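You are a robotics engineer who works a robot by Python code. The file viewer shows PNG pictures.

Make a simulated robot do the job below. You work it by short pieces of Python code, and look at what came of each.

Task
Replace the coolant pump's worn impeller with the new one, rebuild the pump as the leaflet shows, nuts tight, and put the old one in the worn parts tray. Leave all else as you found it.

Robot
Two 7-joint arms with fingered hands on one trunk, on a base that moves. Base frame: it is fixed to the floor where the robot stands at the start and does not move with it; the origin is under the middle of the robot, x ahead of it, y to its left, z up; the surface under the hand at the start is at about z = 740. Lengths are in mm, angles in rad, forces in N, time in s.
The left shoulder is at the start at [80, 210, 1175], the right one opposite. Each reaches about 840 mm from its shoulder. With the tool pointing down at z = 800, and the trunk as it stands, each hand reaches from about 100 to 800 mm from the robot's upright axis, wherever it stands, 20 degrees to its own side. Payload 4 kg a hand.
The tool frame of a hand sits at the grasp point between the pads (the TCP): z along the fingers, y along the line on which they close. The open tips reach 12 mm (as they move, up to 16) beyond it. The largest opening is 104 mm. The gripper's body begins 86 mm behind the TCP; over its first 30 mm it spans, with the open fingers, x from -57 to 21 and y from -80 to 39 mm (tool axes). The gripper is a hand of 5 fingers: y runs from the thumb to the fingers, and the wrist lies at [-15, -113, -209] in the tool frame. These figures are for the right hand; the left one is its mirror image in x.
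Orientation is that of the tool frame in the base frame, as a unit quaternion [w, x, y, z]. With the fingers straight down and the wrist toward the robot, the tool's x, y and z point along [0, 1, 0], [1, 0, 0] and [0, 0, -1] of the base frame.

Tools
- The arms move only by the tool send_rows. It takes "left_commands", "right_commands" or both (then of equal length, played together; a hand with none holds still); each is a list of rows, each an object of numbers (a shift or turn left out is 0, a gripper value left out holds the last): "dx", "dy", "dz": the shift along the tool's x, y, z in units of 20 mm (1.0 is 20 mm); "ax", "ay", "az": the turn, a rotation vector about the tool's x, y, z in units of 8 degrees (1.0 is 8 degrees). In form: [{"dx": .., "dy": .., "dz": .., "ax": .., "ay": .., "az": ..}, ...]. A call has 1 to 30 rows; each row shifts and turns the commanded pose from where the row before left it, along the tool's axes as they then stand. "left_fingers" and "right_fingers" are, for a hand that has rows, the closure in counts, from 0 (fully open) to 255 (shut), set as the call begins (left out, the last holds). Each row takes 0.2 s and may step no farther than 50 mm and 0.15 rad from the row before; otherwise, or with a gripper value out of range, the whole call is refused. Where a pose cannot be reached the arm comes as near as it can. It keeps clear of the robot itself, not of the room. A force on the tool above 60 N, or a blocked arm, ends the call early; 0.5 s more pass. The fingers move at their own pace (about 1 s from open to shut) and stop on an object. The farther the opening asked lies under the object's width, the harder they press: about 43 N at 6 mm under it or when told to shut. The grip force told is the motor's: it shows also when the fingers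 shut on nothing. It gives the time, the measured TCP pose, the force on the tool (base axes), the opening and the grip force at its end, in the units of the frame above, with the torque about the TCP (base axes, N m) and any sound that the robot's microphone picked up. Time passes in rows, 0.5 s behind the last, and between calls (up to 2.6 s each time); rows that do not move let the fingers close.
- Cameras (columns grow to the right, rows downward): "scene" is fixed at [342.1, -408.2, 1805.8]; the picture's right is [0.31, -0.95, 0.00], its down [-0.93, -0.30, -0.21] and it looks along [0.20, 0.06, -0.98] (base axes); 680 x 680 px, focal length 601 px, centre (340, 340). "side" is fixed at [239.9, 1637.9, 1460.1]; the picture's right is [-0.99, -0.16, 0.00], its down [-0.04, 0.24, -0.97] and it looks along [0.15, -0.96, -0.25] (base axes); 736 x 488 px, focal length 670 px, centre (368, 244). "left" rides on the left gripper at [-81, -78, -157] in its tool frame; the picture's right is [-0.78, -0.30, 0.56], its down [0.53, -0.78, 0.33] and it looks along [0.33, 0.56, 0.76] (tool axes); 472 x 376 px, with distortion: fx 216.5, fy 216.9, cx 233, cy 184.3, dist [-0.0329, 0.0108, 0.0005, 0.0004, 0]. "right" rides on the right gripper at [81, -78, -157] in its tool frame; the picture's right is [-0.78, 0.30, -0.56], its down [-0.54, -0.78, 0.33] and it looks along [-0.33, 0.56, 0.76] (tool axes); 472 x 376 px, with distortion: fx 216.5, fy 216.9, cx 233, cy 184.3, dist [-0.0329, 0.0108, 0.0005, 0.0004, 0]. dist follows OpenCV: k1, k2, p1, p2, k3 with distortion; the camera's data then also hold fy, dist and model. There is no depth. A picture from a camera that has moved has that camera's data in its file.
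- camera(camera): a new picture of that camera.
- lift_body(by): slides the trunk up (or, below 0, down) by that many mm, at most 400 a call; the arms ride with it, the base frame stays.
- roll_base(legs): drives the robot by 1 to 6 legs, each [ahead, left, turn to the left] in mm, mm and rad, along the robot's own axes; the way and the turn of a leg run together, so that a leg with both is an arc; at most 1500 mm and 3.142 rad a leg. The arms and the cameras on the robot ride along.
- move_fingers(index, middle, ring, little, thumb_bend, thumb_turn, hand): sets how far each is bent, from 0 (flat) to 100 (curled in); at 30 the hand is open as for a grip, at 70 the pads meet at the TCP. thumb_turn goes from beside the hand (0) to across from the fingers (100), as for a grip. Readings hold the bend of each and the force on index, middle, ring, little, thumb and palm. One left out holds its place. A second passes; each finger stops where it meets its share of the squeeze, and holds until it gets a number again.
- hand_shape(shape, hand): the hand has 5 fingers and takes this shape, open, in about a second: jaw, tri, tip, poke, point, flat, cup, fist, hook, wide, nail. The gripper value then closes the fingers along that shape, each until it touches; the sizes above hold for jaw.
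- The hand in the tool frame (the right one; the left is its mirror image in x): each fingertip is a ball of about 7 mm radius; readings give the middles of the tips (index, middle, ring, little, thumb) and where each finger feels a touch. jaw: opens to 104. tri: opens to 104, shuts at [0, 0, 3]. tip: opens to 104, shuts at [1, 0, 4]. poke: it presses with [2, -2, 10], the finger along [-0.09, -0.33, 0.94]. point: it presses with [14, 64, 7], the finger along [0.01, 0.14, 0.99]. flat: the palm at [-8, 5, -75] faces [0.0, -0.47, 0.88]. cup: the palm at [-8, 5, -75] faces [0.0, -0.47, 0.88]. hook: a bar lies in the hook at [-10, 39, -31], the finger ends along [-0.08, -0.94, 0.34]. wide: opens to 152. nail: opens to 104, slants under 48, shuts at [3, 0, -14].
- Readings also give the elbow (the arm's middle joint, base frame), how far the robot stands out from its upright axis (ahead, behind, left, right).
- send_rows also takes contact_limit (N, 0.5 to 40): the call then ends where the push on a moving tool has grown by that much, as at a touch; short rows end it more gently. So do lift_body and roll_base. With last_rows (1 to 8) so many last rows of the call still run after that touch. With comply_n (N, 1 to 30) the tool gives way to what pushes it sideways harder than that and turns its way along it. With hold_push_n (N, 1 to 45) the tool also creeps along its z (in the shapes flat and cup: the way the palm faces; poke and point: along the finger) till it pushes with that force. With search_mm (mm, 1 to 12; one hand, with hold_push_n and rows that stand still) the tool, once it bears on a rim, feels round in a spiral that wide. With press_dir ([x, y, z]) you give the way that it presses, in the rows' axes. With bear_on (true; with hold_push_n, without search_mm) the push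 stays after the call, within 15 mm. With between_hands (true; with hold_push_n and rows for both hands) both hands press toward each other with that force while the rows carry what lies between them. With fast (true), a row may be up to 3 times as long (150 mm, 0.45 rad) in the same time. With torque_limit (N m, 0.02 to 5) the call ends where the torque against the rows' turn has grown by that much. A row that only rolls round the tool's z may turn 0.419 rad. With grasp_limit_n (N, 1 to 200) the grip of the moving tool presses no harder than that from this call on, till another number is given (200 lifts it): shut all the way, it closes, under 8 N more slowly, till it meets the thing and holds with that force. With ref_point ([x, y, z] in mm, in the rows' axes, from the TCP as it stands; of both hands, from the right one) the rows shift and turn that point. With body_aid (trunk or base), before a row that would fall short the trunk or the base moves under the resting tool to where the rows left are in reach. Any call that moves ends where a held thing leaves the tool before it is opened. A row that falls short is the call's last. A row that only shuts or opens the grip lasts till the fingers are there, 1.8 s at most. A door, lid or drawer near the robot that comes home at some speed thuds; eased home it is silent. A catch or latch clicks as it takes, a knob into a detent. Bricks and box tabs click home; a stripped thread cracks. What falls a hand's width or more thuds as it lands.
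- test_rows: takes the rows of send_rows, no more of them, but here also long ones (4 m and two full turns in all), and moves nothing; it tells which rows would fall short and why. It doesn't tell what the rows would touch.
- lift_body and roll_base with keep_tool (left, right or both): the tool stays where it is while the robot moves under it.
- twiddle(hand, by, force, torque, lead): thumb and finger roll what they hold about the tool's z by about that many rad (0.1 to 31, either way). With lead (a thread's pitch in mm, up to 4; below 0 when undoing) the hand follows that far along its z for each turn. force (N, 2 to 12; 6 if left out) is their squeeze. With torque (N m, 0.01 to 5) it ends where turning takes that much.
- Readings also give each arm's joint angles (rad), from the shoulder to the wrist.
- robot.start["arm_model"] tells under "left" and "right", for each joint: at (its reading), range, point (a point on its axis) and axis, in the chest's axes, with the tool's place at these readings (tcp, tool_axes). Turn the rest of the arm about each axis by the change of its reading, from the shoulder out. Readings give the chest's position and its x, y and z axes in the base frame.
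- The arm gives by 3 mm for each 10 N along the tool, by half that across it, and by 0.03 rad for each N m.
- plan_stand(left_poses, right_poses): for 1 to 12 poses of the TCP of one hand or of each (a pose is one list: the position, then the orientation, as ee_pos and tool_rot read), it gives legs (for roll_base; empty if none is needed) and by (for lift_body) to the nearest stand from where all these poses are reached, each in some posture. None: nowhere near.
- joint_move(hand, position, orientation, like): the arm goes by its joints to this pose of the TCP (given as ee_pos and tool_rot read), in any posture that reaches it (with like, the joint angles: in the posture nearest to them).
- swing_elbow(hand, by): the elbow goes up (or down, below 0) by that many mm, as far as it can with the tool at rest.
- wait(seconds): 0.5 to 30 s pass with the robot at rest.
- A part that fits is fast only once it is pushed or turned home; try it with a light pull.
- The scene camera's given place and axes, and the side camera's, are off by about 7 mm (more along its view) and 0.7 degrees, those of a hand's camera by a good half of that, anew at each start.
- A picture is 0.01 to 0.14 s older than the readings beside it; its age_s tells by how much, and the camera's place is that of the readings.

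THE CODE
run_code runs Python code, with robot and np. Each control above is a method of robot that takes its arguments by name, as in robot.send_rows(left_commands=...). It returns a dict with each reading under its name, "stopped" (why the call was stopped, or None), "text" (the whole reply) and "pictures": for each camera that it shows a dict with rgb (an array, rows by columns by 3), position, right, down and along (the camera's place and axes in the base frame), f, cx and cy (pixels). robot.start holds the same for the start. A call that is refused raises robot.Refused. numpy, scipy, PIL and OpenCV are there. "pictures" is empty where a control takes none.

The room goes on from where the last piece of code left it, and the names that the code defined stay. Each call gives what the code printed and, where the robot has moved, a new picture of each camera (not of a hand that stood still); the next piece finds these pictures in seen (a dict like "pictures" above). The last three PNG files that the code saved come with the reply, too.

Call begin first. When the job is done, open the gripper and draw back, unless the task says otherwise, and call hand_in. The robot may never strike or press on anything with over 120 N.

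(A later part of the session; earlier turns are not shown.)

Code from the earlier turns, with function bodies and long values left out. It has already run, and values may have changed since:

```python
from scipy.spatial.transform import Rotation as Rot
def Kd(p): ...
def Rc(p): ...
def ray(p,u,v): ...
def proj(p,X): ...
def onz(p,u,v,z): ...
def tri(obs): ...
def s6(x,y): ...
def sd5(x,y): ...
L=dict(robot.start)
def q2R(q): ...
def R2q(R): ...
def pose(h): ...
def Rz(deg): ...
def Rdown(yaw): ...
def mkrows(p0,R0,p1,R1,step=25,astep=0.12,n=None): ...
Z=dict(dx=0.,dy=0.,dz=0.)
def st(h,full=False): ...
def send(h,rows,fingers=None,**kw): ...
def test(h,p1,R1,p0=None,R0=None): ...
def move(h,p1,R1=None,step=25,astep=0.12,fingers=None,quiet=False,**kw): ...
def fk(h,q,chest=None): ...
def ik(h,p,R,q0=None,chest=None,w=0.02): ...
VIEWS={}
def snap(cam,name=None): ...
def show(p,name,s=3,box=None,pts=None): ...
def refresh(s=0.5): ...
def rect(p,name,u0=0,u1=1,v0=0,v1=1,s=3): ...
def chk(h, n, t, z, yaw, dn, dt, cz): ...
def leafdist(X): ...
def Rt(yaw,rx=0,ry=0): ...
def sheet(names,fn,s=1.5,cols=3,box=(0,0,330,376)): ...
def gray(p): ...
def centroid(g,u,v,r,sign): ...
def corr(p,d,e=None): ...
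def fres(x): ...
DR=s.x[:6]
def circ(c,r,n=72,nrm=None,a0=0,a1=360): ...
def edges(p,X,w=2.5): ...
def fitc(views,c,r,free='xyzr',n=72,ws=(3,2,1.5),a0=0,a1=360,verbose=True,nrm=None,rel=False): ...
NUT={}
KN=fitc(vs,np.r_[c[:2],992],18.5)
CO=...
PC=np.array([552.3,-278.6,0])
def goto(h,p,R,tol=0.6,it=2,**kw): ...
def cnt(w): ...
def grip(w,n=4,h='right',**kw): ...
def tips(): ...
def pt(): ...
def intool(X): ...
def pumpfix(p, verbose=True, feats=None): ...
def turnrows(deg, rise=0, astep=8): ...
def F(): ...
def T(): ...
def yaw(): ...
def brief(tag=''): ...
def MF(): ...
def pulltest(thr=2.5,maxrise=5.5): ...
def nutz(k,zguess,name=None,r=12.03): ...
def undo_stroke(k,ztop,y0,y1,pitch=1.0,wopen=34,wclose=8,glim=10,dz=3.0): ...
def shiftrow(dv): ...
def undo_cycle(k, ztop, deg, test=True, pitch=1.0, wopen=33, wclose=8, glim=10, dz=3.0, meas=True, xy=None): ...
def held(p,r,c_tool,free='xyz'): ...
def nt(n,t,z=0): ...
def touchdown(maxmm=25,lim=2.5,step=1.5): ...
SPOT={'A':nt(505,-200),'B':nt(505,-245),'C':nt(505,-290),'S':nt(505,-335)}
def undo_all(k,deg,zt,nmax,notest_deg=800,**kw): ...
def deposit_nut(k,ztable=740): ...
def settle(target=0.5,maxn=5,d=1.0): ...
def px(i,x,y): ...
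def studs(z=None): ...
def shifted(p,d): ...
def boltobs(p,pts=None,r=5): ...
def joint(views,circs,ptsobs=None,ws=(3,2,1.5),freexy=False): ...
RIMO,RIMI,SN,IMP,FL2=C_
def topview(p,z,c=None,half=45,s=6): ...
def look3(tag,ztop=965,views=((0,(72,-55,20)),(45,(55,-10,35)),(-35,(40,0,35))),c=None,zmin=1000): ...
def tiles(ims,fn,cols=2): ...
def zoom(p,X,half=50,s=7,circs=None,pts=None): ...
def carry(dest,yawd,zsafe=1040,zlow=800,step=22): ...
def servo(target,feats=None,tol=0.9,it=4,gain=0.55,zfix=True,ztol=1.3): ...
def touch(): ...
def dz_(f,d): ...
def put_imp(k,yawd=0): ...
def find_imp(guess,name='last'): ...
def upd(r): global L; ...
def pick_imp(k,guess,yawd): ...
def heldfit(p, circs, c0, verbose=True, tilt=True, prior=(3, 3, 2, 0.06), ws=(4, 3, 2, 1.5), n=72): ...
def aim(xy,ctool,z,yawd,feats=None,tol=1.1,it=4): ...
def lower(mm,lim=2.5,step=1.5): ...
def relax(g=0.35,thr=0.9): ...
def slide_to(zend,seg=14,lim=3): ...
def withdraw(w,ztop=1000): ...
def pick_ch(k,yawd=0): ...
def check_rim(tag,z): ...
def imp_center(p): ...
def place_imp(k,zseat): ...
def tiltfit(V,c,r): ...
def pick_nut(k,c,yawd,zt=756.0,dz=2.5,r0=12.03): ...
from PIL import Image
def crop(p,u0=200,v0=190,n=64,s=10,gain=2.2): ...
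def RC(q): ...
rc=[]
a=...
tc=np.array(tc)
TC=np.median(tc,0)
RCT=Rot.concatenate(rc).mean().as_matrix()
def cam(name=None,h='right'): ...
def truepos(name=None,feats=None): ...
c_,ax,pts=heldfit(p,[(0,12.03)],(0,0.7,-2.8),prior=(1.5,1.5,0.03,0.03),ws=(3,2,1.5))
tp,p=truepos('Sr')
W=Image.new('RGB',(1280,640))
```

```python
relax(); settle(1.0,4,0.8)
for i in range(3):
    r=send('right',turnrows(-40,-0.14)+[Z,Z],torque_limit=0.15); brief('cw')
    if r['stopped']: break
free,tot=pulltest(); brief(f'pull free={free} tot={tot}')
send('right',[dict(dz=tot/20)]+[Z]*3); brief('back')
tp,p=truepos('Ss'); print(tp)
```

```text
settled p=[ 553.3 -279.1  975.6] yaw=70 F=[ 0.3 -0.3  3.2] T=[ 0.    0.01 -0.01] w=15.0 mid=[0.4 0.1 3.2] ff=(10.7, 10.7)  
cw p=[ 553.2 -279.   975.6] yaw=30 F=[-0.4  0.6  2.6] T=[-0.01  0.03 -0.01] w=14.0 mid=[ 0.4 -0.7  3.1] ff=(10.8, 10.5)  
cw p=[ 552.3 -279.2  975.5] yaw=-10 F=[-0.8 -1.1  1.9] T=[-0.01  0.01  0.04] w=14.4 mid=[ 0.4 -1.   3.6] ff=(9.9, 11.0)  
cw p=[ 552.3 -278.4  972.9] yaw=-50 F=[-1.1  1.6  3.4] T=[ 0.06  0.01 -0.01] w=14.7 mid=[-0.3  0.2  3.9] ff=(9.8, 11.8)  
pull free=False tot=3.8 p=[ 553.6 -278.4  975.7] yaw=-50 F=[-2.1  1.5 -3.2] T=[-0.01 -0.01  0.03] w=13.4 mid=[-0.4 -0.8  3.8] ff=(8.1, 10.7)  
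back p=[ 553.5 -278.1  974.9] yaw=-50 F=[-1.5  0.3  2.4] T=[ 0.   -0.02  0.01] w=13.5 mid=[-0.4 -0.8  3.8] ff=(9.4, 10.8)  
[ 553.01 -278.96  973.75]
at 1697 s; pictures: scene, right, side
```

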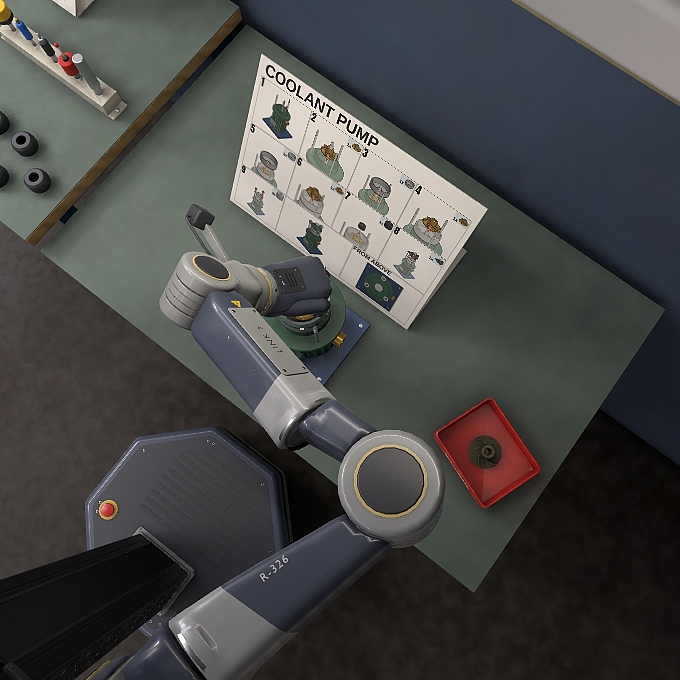

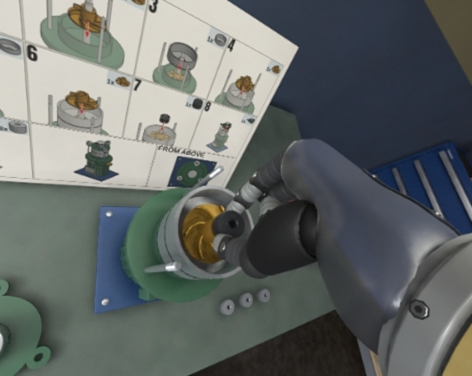

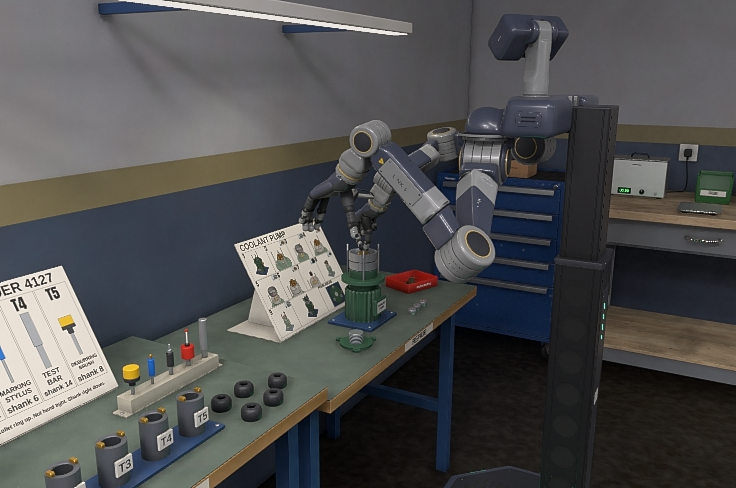

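```python
NUT['S']=NUT.get('S',np.r_[PC[:2],973.3]); print(NUT)
TS={}
def do_cycle(k,ztop,y0,y1,pitch=1.0,wopen=33,wclose=8,glim=10,dz=3.0,tl=0.12,xy=None,push=0.0):
    # hand is shut on the nut or open round it; open, turn back to y0, grip, turn clockwise to y1
    xy=NUT[k][:2] if xy is None else xy
    if L['right_width']<wopen-5: send('right',[Z]*3,fingers=cnt(wopen))
    back=y0-yaw()
    if abs(back)>2:
        r=send('right',turnrows(back,0,astep=12)+[Z])
        if r['stopped']: brief(); return 'stop',ztop
    e=np.r_[xy,ztop-dz]-pose('right')[0]
    c=np.where(abs(e)>0.7,e*0.6,0)
    send('right',[shiftrow(c)]+[Z]*3,fingers=cnt(wclose),grasp_limit_n=glim); g0=pose('right')[0]; ya=yaw()
    if L['right_width']<wclose+4: brief('empty'); return 'empty',ztop
    if push: send('right',[dict(dz=push/20)])
    deg=y0-y1
    r=send('right',turnrows(-deg,-pitch*deg/360)+[Z]*3,torque_limit=tl); st_=r['stopped']
    if st_: refresh()
    f=F(); p1=pose('right')[0]; tq=T()[2]; yb=yaw(); TS[k]=TS.get(k,0)+ya-yb
    snd=[l for l in r['text'].split('\n') if any(w in l for w in('sound','heard','crack','click'))]
    if st_: print(f'{k} total={TS[k]:.0f} STOP {st_} yaw={yb:.0f} F={f} T={T()}',snd); return 'torque',ztop
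    send('right',[dict(dz=-push/20)]+[Z]*2,fingers=cnt(wopen))
    zm=nutz(k,ztop-pitch*deg/360,'last')[0]
    print(f'{k} total={TS[k]:.0f} z={zm:.1f} grip={np.round(g0-np.r_[xy,ztop],1)} end={np.round(p1-np.r_[xy,ztop],1)} yaw={ya:.0f}->{yb:.0f} F={f} Tz={tq}',snd or '')
    return 'on',zm
def do_all(k,zt,y0,y1,nmax,zseat,pitch=1.0,**kw):
    for i in range(nmax):
        s_,zm=do_cycle(k,zt,y0,y1,pitch=pitch,**kw)
        if s_!='on': break
        zt-=pitch*(y0-y1)/360
        if abs(zm-zt)<2.0: zt=0.7*zt+0.3*zm
        zt=max(zt,zseat)
    print(s_,zt); return s_,zt
TS['S']=120
s_,zt=do_all('S',977.8,70,-50,5,973.3,pitch=1.25)
```

```text
{'A': array([ 542.64, -225.77,  978.67,   12.06]), 'B': array([ 602.73, -296.77,  978.96,   11.94]), 'C': array([ 511.22, -313.46,  978.64,   12.05]), 'S': array([ 552.3, -278.6,  973.3,   12. ])}
S total=240 z=976.7 grip=[-1.1 -0.6 -3.3] end=[-0.7  0.4 -4.6] yaw=70->-50 F=[1.7 0.1 0.3] Tz=-0.01 
S total=360 z=976.5 grip=[-0.8  0.9 -2.6] end=[-0.5 -0.1 -3.6] yaw=70->-50 F=[2.6 0.8 0.2] Tz=0.01 
S total=480 z=975.9 grip=[ 0.8  1.2 -3. ] end=[ 0.6 -0.9 -2.3] yaw=70->-50 F=[ 2.5 -2.2  1. ] Tz=0.03 
S total=600 z=975.6 grip=[ 0.9  1.  -3.1] end=[-0.9  0.3 -1.8] yaw=70->-50 F=[-0.6 -0.9  1. ] Tz=0.03 
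S total=720 z=975.2 grip=[-1.3 -1.  -4. ] end=[ 0.5 -0.3 -4.4] yaw=70->-50 F=[-1.6  0.1  0.3] Tz=0.04 
on 975.2343942360668
at 1748 s; pictures: scene, right, side
```

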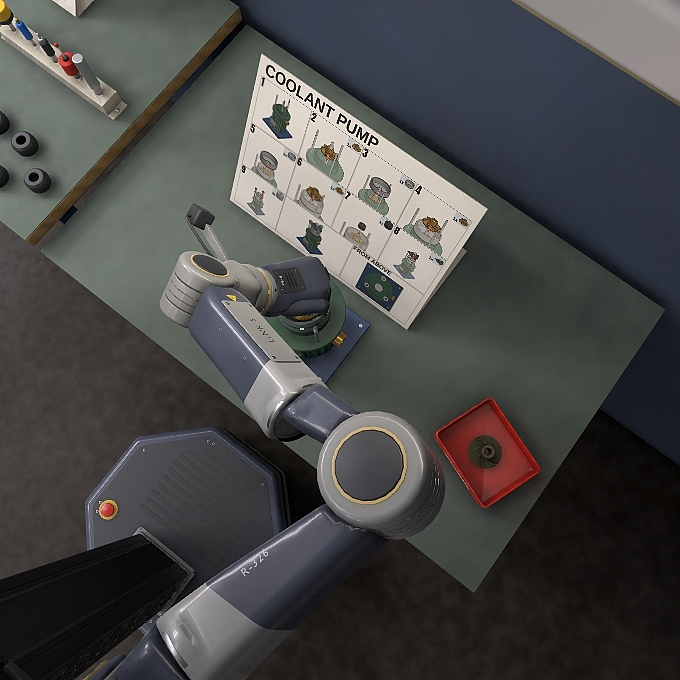

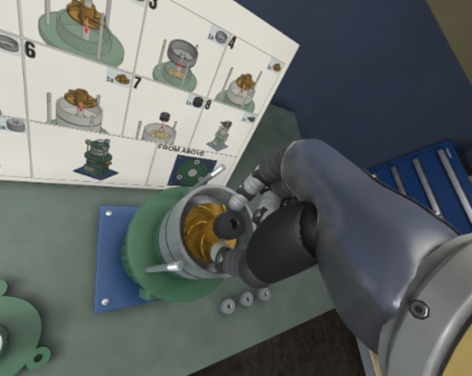

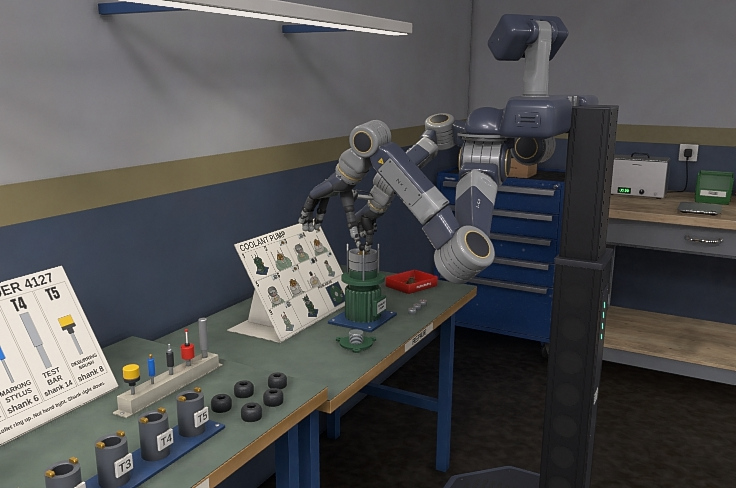

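```python
print(L.get('right_elbow'),L.get('right_joints'),[k for k in L if k.startswith('right')])
s_,zt=do_all('S',zt,70,-50,5,973.0,pitch=1.25)
print(L.get('right_elbow'))
```

```text
[336.8, -446.6, 1300.8] None ['right_ee_pos', 'right_tool_rot', 'right_wrist_force', 'right_torque', 'right_width', 'right_grip_force', 'right_shape', 'right_bend', 'right_finger forces', 'right_fingertips', 'right_joint angles', 'right_elbow', 'right_mean force', "right joints allow a turn about the tool's z of", 'right_touch']
S total=840 z=974.9 grip=[ 0.2  0.4 -2.9] end=[-0.1  1.1 -3.2] yaw=70->-50 F=[ 1.3 -0.6 -0.4] Tz=0.0 
S total=961 z=974.4 grip=[ 0.9 -0.7 -3.1] end=[-1.5 -1.  -2.6] yaw=70->-50 F=[-2.2  1.7 -0.3] Tz=0.03 
S total=1080 z=973.8 grip=[ 0.5  0.  -3.8] end=[-0.1 -1.4 -3.8] yaw=70->-50 F=[-2.  -1.3  0.2] Tz=0.04 
S total=1200 z=973.6 grip=[ 0.1 -0.3 -3.6] end=[-0.4  0.1 -2.2] yaw=70->-50 F=[-4.5 -0.7  0. ] Tz=0.01 
S total=1320 z=973.1 grip=[ 0.2 -0.1 -3. ] end=[-0.9 -0.3 -2.1] yaw=70->-50 F=[-0.9  0.  -0.3] Tz=0.05 
on 973.1238289887136
[336.6, -448.0, 1297.5]
at 1797 s; pictures: scene, side
```

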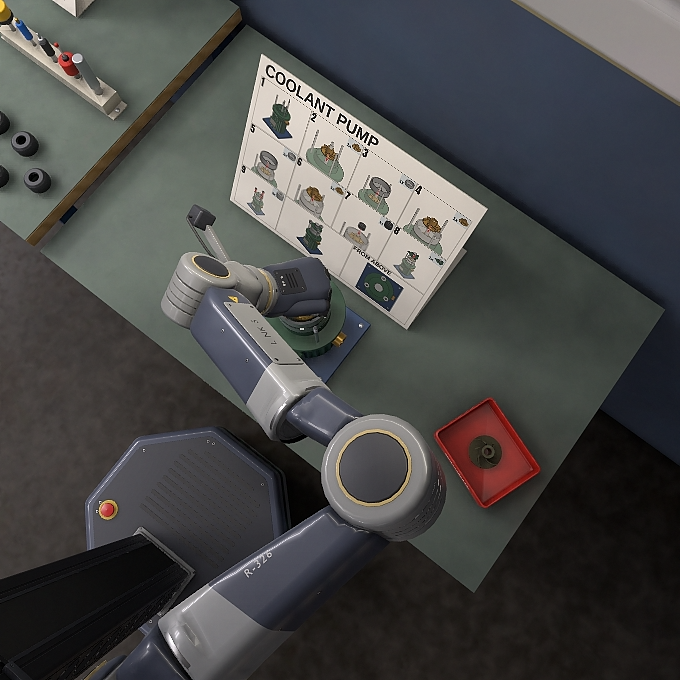

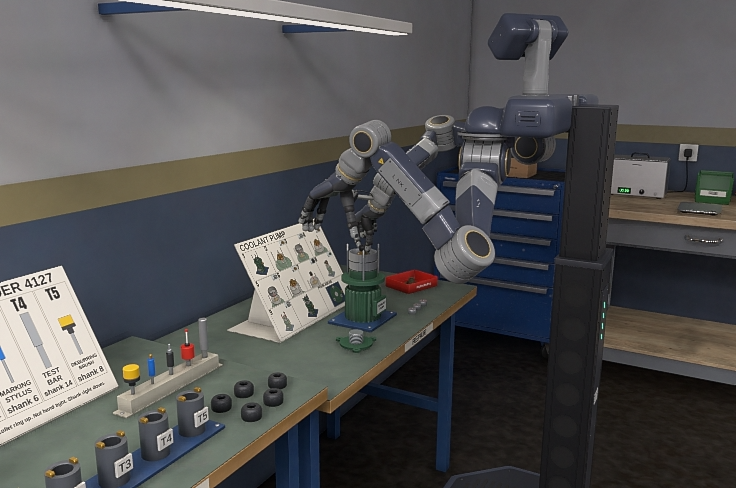

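```python
def regrip(k,ztop,y0,wopen=33,wclose=8,glim=10,dz=3.0):
    xy=NUT[k][:2]
    if L['right_width']<wopen-5: send('right',[Z]*3,fingers=cnt(wopen))
    back=y0-yaw()
    if abs(back)>2:
        r=send('right',turnrows(back,0,astep=12)+[Z])
        if r['stopped']: brief(); return False
    e=np.r_[xy,ztop-dz]-pose('right')[0]; c=np.where(abs(e)>0.7,e*0.6,0)
    send('right',[shiftrow(c)]+[Z]*4,fingers=cnt(wclose),grasp_limit_n=glim); brief('grip')
    return L['right_width']>wclose+4
def meanT(n=4):
    ts=[]
    for i in range(n):
        refresh(0.5); ts.append(T())
    return np.round(np.mean(ts,0),3)
def segs(k,y1,seg=20,tl=0.12,pitch=1.0,tstop=0.12,astep=4):
    while yaw()-y1>2:
        ya=yaw(); d=min(seg,ya-y1)
        r=send('right',turnrows(-d,-pitch*d/360,astep=astep)+[Z]*2,torque_limit=tl); s_=r['stopped']; t0=T()
        t=meanT(2); TS[k]+=ya-yaw()
        snd=[l for l in r['text'].split('\n') if any(w in l for w in('sound','heard','crack','click'))]
        print(f"total={TS[k]:.0f} yaw={yaw():.1f} Tend={t0[2]} T={t} F={MF()} w={L['right_width']} tips={L['right_fingertips'][0],L['right_fingertips'][4]}",s_ or '',snd or '')
        if s_ or t[2]>tstop: return True
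    return False
if regrip('S',973.6,70):
    tight=segs('S',-50,pitch=1.25); print(tight)
```

```text
grip p=[ 551.1 -279.1  971.3] yaw=70 F=[0.1 0.3 0. ] T=[ 0.02  0.01 -0.04] w=22.6 mid=[-0.2  1.3  3.4] ff=(3.4, 3.0)  
total=1340 yaw=50.0 Tend=0.03 T=[0.   0.   0.01] F=[0.46 0.36 0.61] w=19.4 tips=([0.0, 16.5, 3.7], [0.1, -15.8, 2.5])  
total=1360 yaw=29.9 Tend=0.03 T=[0.01 0.03 0.04] F=[0.73 0.46 1.73] w=17.1 tips=([0.0, 16.5, 3.7], [0.1, -15.8, 2.5])  
total=1380 yaw=10.1 Tend=0.04 T=[0.   0.01 0.02] F=[-0.37 -0.14  1.82] w=17.1 tips=([0.0, 16.5, 3.7], [0.1, -15.8, 2.5])  
total=1400 yaw=-10.3 Tend=0.04 T=[0.03 0.04 0.04] F=[1.38 2.15 1.25] w=16.5 tips=([0.3, 15.5, 3.8], [0.9, -14.6, 3.5])  
total=1420 yaw=-30.3 Tend=0.01 T=[0.02 0.   0.01] F=[1.28 2.44 1.77] w=16.6 tips=([0.3, 15.5, 3.8], [1.2, -16.0, 3.5])  
total=1440 yaw=-49.9 Tend=0.03 T=[-0.01 -0.02  0.02] F=[ 1.65  2.36 -0.13] w=16.6 tips=([0.3, 15.5, 3.8], [-0.3, -16.0, 3.0])  
False
at 1817 s; pictures: scene, right, side
```

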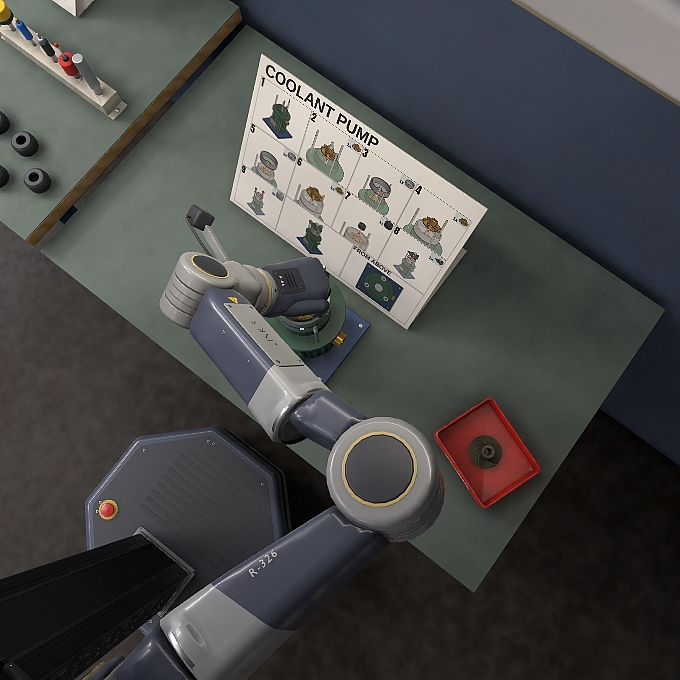

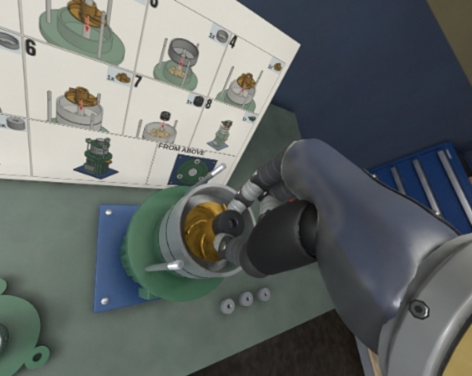

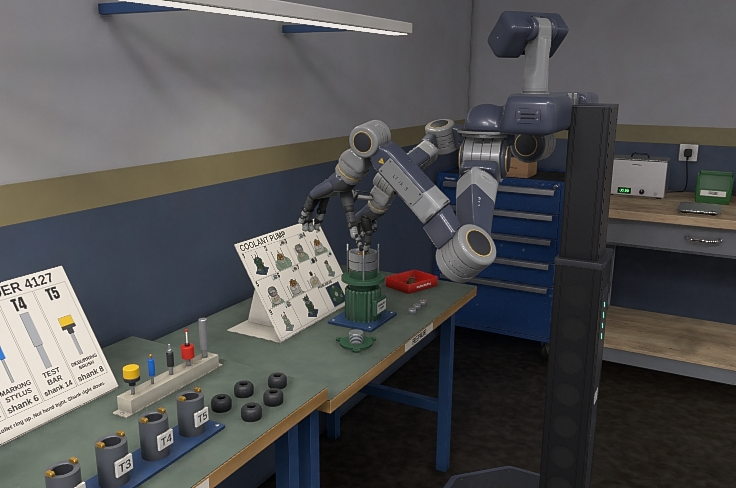

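```python
def regrip(k,ztop,y0,wopen=33,wclose=8,glim=10,dz=3.0):
    xy=NUT[k][:2]
    if L['right_width']<wopen-5: send('right',[Z]*3,fingers=cnt(wopen))
    back=y0-yaw()
    if abs(back)>2:
        r=send('right',turnrows(back,0,astep=12)+[Z])
        if r['stopped']: brief(); return False
    e=np.r_[xy,ztop-dz]-pose('right')[0]; c=np.where(abs(e)>0.7,e*0.6,0)
    send('right',[shiftrow(c)]+[Z]*12,fingers=cnt(wclose),grasp_limit_n=glim); brief('grip')
    return L['right_width']>wclose+4
send('right',[Z]*3,fingers=cnt(33)); print('z',nutz('S',972.8,'last')[0])
for j in range(2):
    if regrip('S',973.3,70):
        tight=segs('S',-50,pitch=1.25); print(tight)
        if tight: break
        send('right',[Z]*3,fingers=cnt(33)); print('z',nutz('S',972.5,'last')[0])
```

```text
z 972.8523490879545
grip p=[ 550.7 -279.1  970.5] yaw=70 F=[-1.6  0.5  0. ] T=[0.02 0.03 0.02] w=19.4 mid=[ 0.6 -0.5  3.8] ff=(8.8, 8.4)  
total=1460 yaw=50.3 Tend=0.06 T=[0.01 0.   0.01] F=[ 0.87  2.09 -0.29] w=19.3 tips=([1.2, 16.1, 4.7], [1.7, -16.1, 2.4])  
total=1480 yaw=30.3 Tend=0.05 T=[0.01 0.01 0.05] F=[0.37 2.96 0.35] w=19.7 tips=([0.3, 15.6, 3.8], [-0.5, -15.3, 2.0])  
total=1500 yaw=10.0 Tend=0.02 T=[0.02 0.   0.01] F=[0.58 1.38 0.24] w=17.5 tips=([1.4, 15.7, 5.2], [0.1, -17.4, 3.1])  
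total=1520 yaw=-9.8 Tend=0.03 T=[-0.01  0.01  0.02] F=[1.5  0.89 0.43] w=18.9 tips=([-0.2, 17.5, 4.2], [0.1, -17.3, 3.3])  
total=1540 yaw=-29.8 Tend=0.06 T=[ 0.01 -0.06  0.04] F=[-0.55 -0.68  0.05] w=18.7 tips=([1.0, 15.6, 3.8], [-0.5, -16.7, 2.5])  
total=1560 yaw=-50.0 Tend=0.06 T=[ 0.   -0.01  0.06] F=[ 0.74 -0.65 -0.03] w=18.6 tips=([1.0, 15.6, 3.8], [0.2, -17.4, 1.6])  
False
z 972.7776056665602
grip p=[ 553.1 -278.9  971.1] yaw=70 F=[ 0.6  2.6 -0.3] T=[ 0.02 -0.01 -0.05] w=18.4 mid=[ 0.5 -1.   3.6] ff=(9.5, 7.2)  
total=1580 yaw=50.1 Tend=0.05 T=[ 0.01 -0.01  0.1 ] F=[ 0.47  2.81 -0.3 ] w=17.2 tips=([0.1, 15.3, 4.0], [-1.1, -16.7, 2.8])  
total=1600 yaw=30.2 Tend=0.11 T=[ 0.01 -0.04  0.12] F=[2.   1.27 1.22] w=17.7 tips=([0.9, 14.7, 4.3], [0.4, -16.7, 2.0])  
total=1620 yaw=10.4 Tend=0.17 T=[ 0.03 -0.04  0.17] F=[2.25 0.9  1.49] w=18.4 tips=([0.9, 14.7, 4.3], [0.4, -16.7, 2.0])  
True
at 1856 s; pictures: scene, right, side
```

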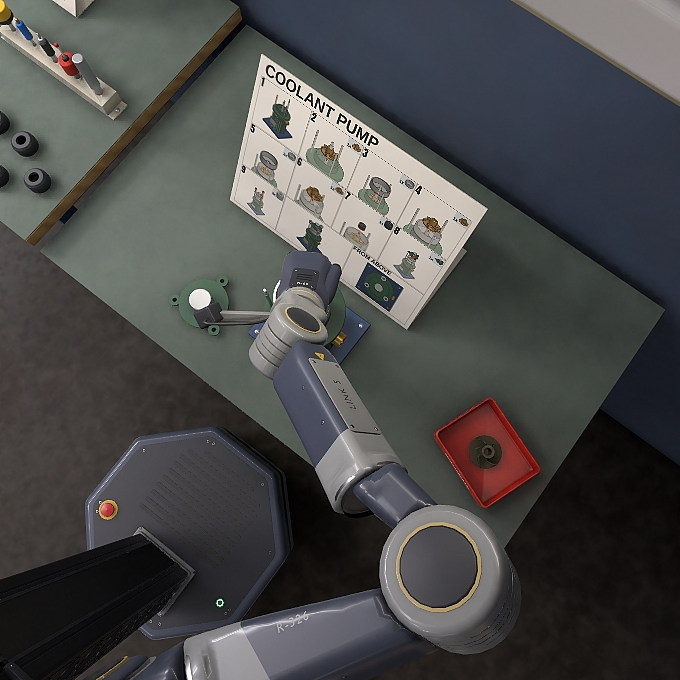

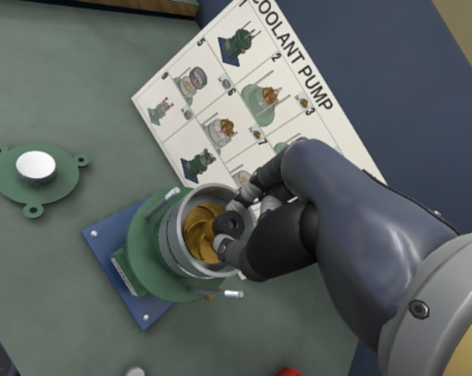

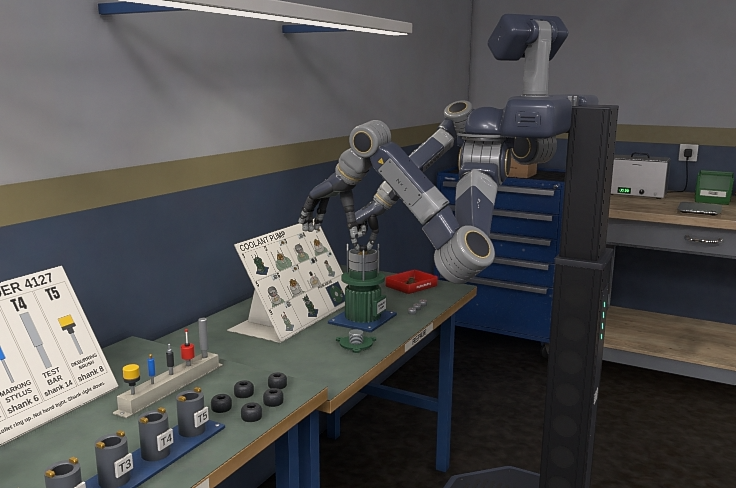

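```python
tight=segs('S',-40,seg=10,pitch=1.25,tstop=0.26,tl=0.15,astep=2.5); print(tight); touch(); brief()
```

```text
total=1630 yaw=0.4 Tend=0.23 T=[ 0.01 -0.01  0.04] F=[1.28 3.19 0.5 ] w=17.3 tips=([-0.1, 13.9, 4.7], [6.0, -15.6, 2.7])  
total=1640 yaw=-9.8 Tend=0.02 T=[ 0.02 -0.07  0.04] F=[ 2.61  5.7  -0.12] w=17.3 tips=([1.2, 14.1, 3.6], [2.4, -16.6, 2.9])  
total=1650 yaw=-19.6 Tend=0.03 T=[ 0.01 -0.03  0.09] F=[ 4.08  6.69 -0.32] w=20.4 tips=([2.0, 13.7, 2.8], [-0.8, -17.1, 3.0])  
total=1660 yaw=-29.6 Tend=0.03 T=[-0.01 -0.05  0.06] F=[2.6  1.54 0.11] w=17.6 tips=([0.1, 14.4, 3.8], [1.6, -17.5, 2.2])  
total=1670 yaw=-39.6 Tend=0.1 T=[ 0.01 -0.02  0.12] F=[1.58 2.38 1.34] w=17.5 tips=([0.1, 14.4, 3.8], [0.1, -18.1, 2.7])  
False
['right_touch: [[-1.4, 11.2, 3.7], -, -, -, [0.6, -12.1, 1.6]]']
 p=[ 555.1 -278.8  970.6] yaw=-40 F=[2.  1.5 0.7] T=[ 0.01 -0.04  0.11] w=17.5 mid=[ 0.1 -1.9  3.2] ff=(10.1, 9.5)
at 1868 s; pictures: scene, right, side
```

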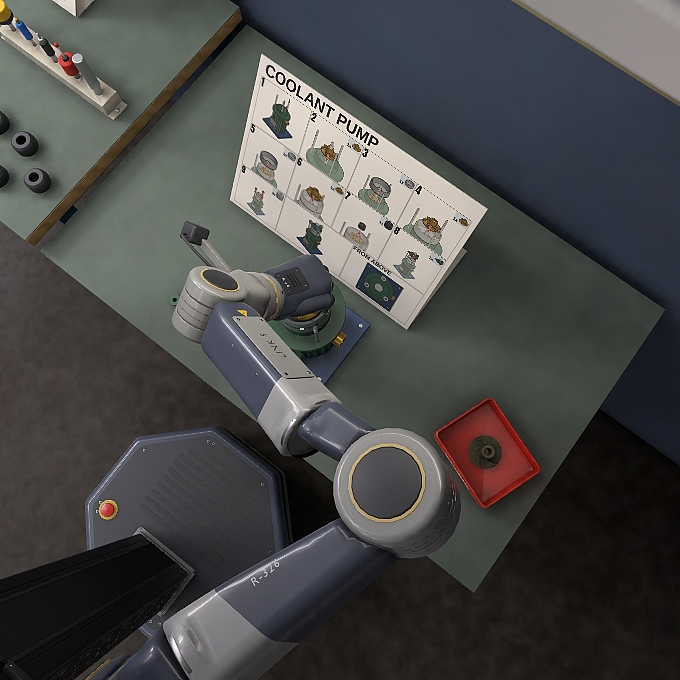

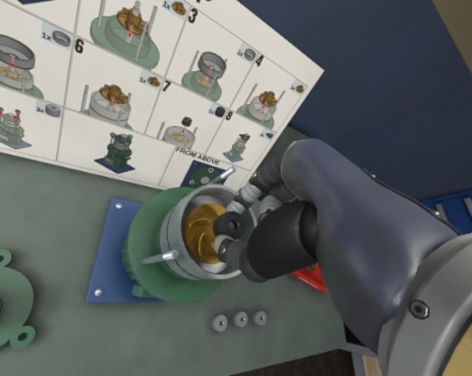

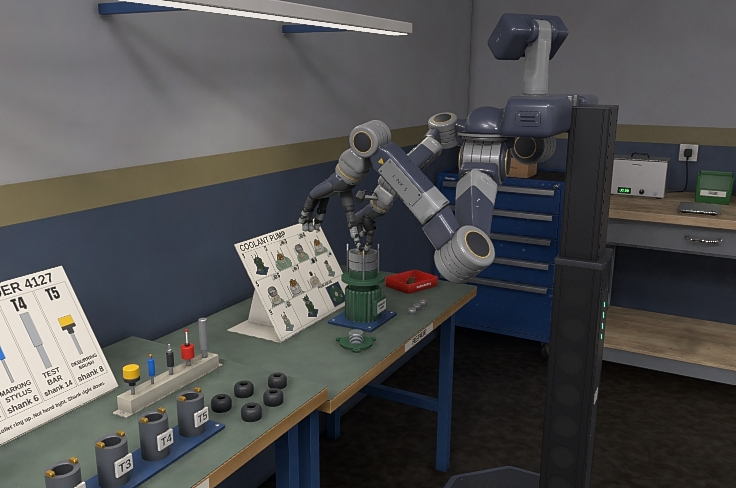

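```python
print(L['text'][:1500])
send('right',[Z]*4,fingers=cnt(33)); print('z',nutz('S',972.5,'last')[0])
if regrip('S',973.3,20):
    tight=segs('S',0,seg=3,pitch=1.25,tstop=0.15,tl=0.2,astep=1.5); print(tight); touch()
```

```text
time_s: 1867.6
left_ee_pos: [537.3, 217.9, 1132.8]
left_tool_rot: [0.0, 0.865, 0.501, 0.001]
left_wrist_force: [-0.1, 0.7, -0.2]
left_mean force: [-0.21, -0.13, -0.13]
left_torque: [0.0, 0.0, 0.0]
left_width: 103.6
left_grip_force: 0.1
left_shape: jaw
left_bend: [30.0, 30.0, 30.0, 30.0, 30.0, 97.0]
left_finger forces: [0.1, 0.0, 0.1, 0.0, 0.0, 0.1]
left_fingertips: [[-5.8, 58.0, 2.7], [11.4, 58.8, 4.1], [27.9, 59.6, -0.3], [43.2, 56.9, -18.4], [0.6, -58.1, 2.1]]
left_joint angles: [1.707, 1.07, -0.845, 1.925, 1.398, -1.737, -0.223]
left_elbow: [246.0, 345.8, 1125.4]
right_ee_pos: [555.1, -278.8, 970.6]
right_tool_rot: [-0.003, 0.905, 0.426, 0.0]
right_wrist_force: [2.0, 1.5, 0.7]
right_mean force: [1.58, 2.38, 1.34]
right_torque: [0.01, -0.04, 0.11]
right_width: 17.5
right_grip_force: 9.5
right_shape: tip
right_bend: [63.0, 100.0, 100.0, 100.0, 62.0, 100.0]
right_finger forces: [10.1, 0.1, 0.0, 0.1, 9.5, 0.1]
right_fingertips: [[0.1, 14.4, 3.8], [-7.8, -2.3, -58.6], [-25.4, -3.7, -66.6], [-36.7, -5.0, -71.1], [0.1, -18.1, 2.7]]
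right_touch: [[-1.4, 11.2, 3.7], -, -, -, [0.6, -12.1, 1.6]]
right_joint angles: [0.159, 1.621, -1.99, 1.536, 0.981, -1.316, 1.939]
right_elbow: [329.0, -462.4, 1304.4]
trunk travel left (down, up): [-654.0, 186.0]
robot x, y, heading: [65.0, -80.4, -0.337]
stands out: [569.0, 270.0, 532.0, 340.0]
chest position: [69.1, -80.4, 1280.3]
chest axes: [[0.9449, -0.3274, -0.0022], [0.3274, 0.9449, -0.0017], [0.0027, 0.0009, 1.0]]
z 972.560988245797
grip p=[ 552.8 -277.9  969.5] yaw=20 F=[-1.1 -0.3  0.2] T=[ 0.01  0.01 -0.03] w=18.6 mid=[ 0.1 -0.4  3.4] ff=(7.8, 8.3)  
total=1673 yaw=16.7 Tend=0.04 T=[-0.01 -0.01  0.03] F=[ 0.42  0.72 -0.04] w=18.3 tips=([0.2, 15.1, 4.3], [-0.4, -15.7, 2.6])  
total=1675 yaw=14.0 Tend=0.04 T=[ 0.01 -0.01  0.1 ] F=[-1.16  1.29  0.52] w=18.5 tips=([0.2, 15.1, 4.3], [-0.5, -17.3, 3.3])  
total=1678 yaw=11.0 Tend=0.12 T=[ 0.04 -0.04  0.07] F=[0.95 1.4  0.5 ] w=20.6 tips=([0.8, 16.0, 4.1], [0.1, -15.6, 2.1])  
total=1681 yaw=7.9 Tend=0.11 T=[0.01 0.   0.1 ] F=[-0.8  -0.96  0.53] w=21.6 tips=([0.7, 15.5, 3.0], [0.2, -17.3, 2.4])  
total=1684 yaw=4.9 Tend=0.11 T=[0.   0.01 0.14] F=[-0.74 -0.77 -0.09] w=21.6 tips=([1.0, 15.6, 3.4], [0.2, -17.3, 2.4])  
total=1687 yaw=2.3 Tend=0.18 T=[0.   0.   0.18] F=[-0.88 -1.38  0.37] w=21.6 tips=([1.0, 15.6, 3.4], [-0.7, -16.4, 2.5])  
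True
['right_touch: [[0.1, 10.5, 3.4], -, -, -, [2.1, -11.8, 1.7]]']
at 1887 s; pictures: scene, right, side
```

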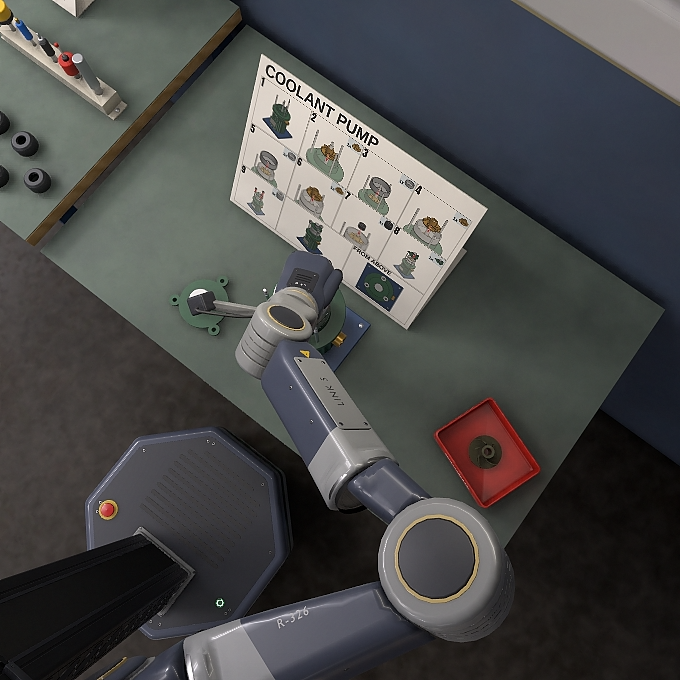

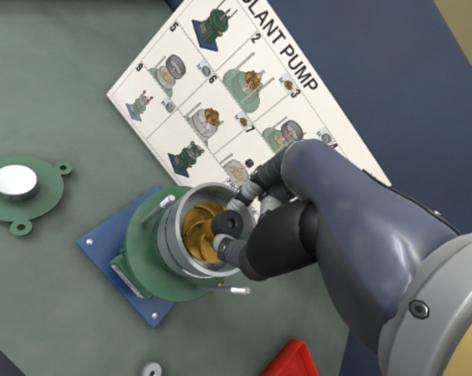

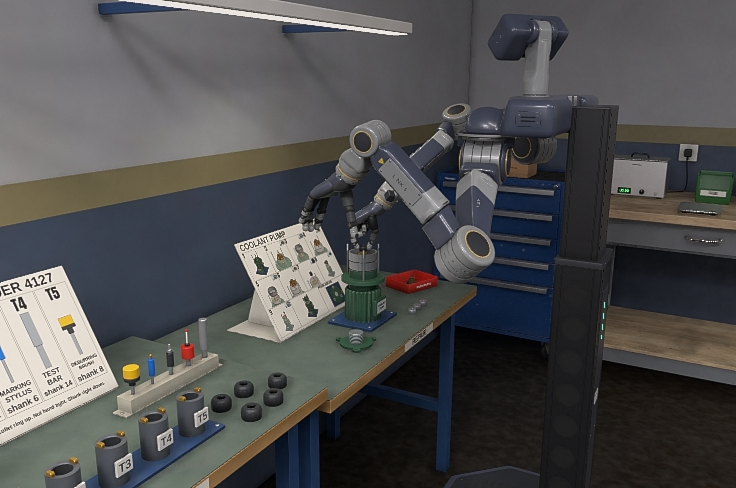

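```python
ok=withdraw(34,ztop=1005)
if ok:
    V=look3('Sv',zmin=1005)
    cs=[np.r_[PC[:2],973.3,12.0],np.r_[PC[:2],936.6,29.04],np.r_[PC[:2],956.2,42.0],FL2]
    Cb,Vb=joint([corr(VIEWS[n],DR) for n in ('O0','O1','O2')],cs,freexy=True)
    Cn,Vn=joint(V,cs,freexy=True)
    tiles([zoom(W[i],PC+[0,0,950],58,6) for i in (1,2) for W in (Vb,Vn)],'b.png',2)
```

```text
open p=[ 553.2 -280.3  971.2] yaw=2 F=[ 0.  -0.9 -0.4] T=[0.02 0.   0.  ] w=35.9 mid=[ 0.2 -0.8  3.3] ff=(0.0, 0.0)  
up p=[ 552.8 -278.8 1005.1] yaw=2 F=[-1.3 -0.4  0.3] T=[-0.01 -0.01  0.  ] w=35.9 mid=[ 0.2 -0.8  3.3] ff=(0.0, 0.0)  
shifts [[-0.11 -0.06  0.38]
 [-0.01  0.88 -0.91]
 [ 0.54  0.2   0.9 ]] bolts [2, 1, 2] studz 972.0
[[ 552.05 -278.55  974.3    11.93]
 [ 552.29 -278.56  936.87   28.94]
 [ 551.83 -278.65  956.72   41.97]
 [ 552.31 -278.63  879.13   65.43]]
shifts [[-0.25 -0.13  0.14]
 [ 1.55  0.13  0.23]
 [-1.44  0.66 -1.09]] bolts [0, 1, 2] studz 972.0
[[ 552.29 -278.59  974.68   11.96]
 [ 552.28 -278.97  936.02   28.95]
 [ 552.93 -277.58  957.34   41.82]
 [ 552.51 -278.44  880.98   65.3 ]]
at 1899 s; pictures: scene, right, side, b.png
```

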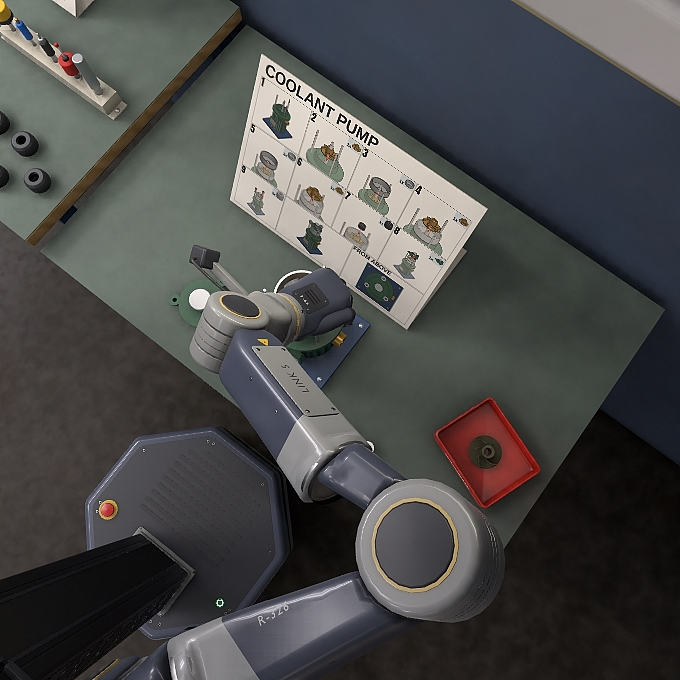

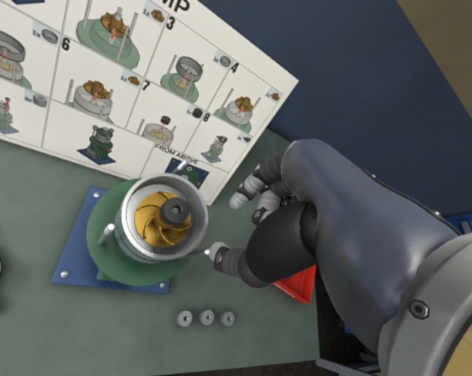

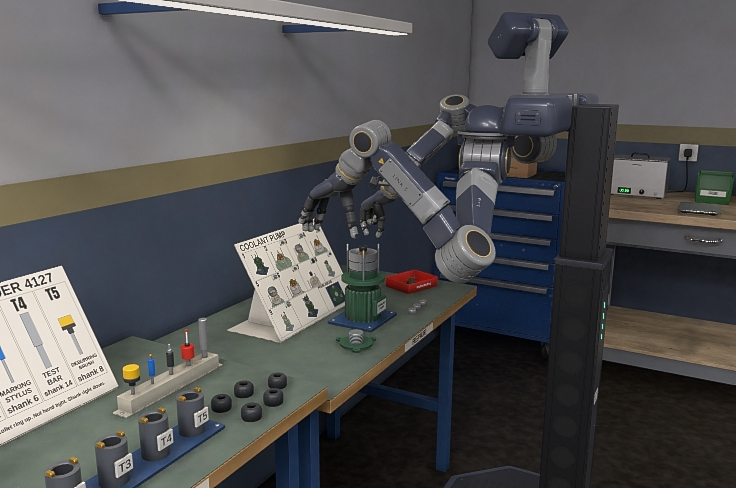

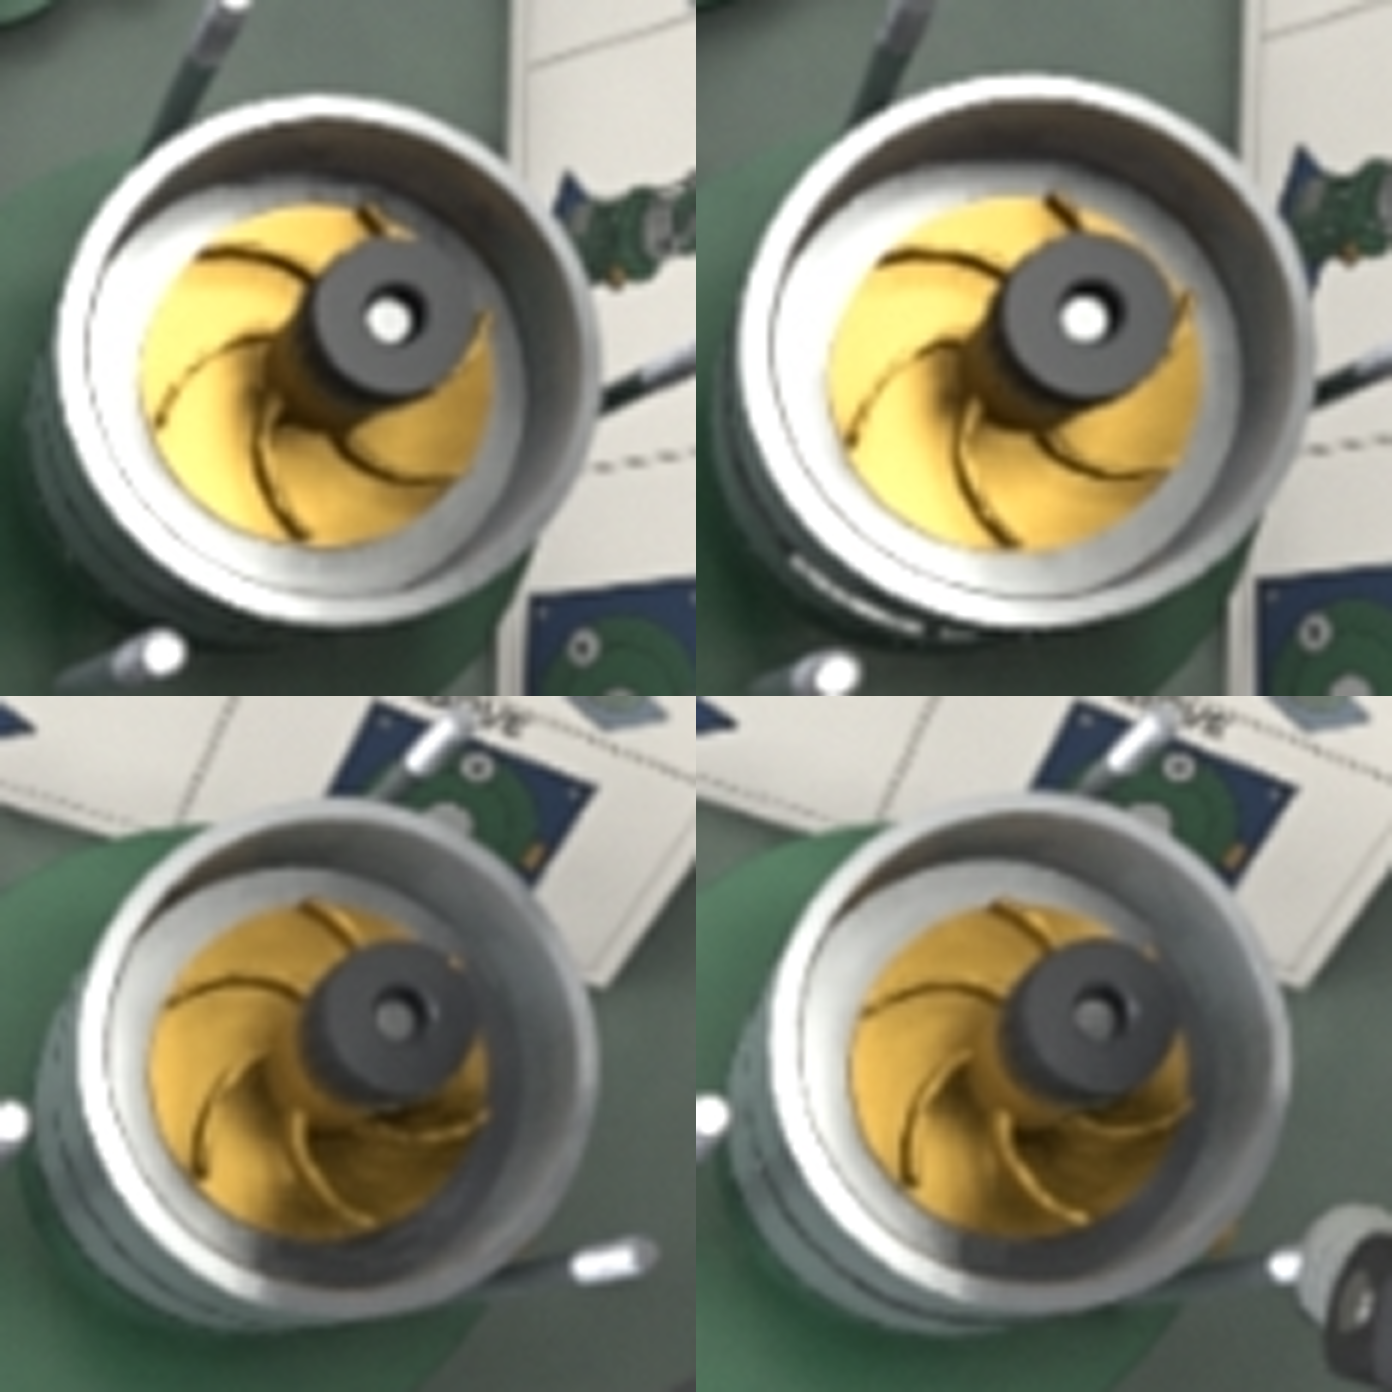

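```python
print(CO,KN)
move('right',np.r_[pose('right')[0][:2],1040],quiet=True)
move('right',np.r_[SPOT['cover'][:2],1040],Rdown(10),quiet=True)
upd(robot.hand_shape(shape='tri',hand='right'))
grip(59,6,grasp_limit_n=16); brief()
move('right',np.r_[SPOT['cover'][:2],850],Rdown(10),quiet=True,step=20)
move('right',np.r_[SPOT['cover'][:2],818],Rdown(10),quiet=True,step=8,contact_limit=3); refresh(); brief()
p=cam('Kp0')
tiles([zoom(p,SPOT['cover'],75,5),zoom(corr(VIEWS['K10'],DR),SPOT['cover'],75,5),zoom(corr(VIEWS['K1'],DR),np.r_[PC[:2],962],90,4),zoom(corr(VIEWS['K3'],DR),np.r_[PC[:2],972],90,4)],'b.png',2)
```

```text
[ 552.38 -278.62  962.05   45.93] [ 552.28 -278.45  991.18   19.46]
 p=[ 541.   -80.  1040.1] yaw=10 F=[-1.3 -0.6  0.9] T=[0.   0.   0.02] w=59.1 mid=[ 4.  -0.3  3.5] ff=(0.0, 0.0)  
 p=[537.7 -79.6 817.8] yaw=10 F=[ 0.1  0.3 -0.2] T=[-0.02  0.01  0.01] w=59.1 mid=[ 4.  -0.3  3.5] ff=(0.0, 0.1)
at 1911 s; pictures: scene, right, side, b.png
```

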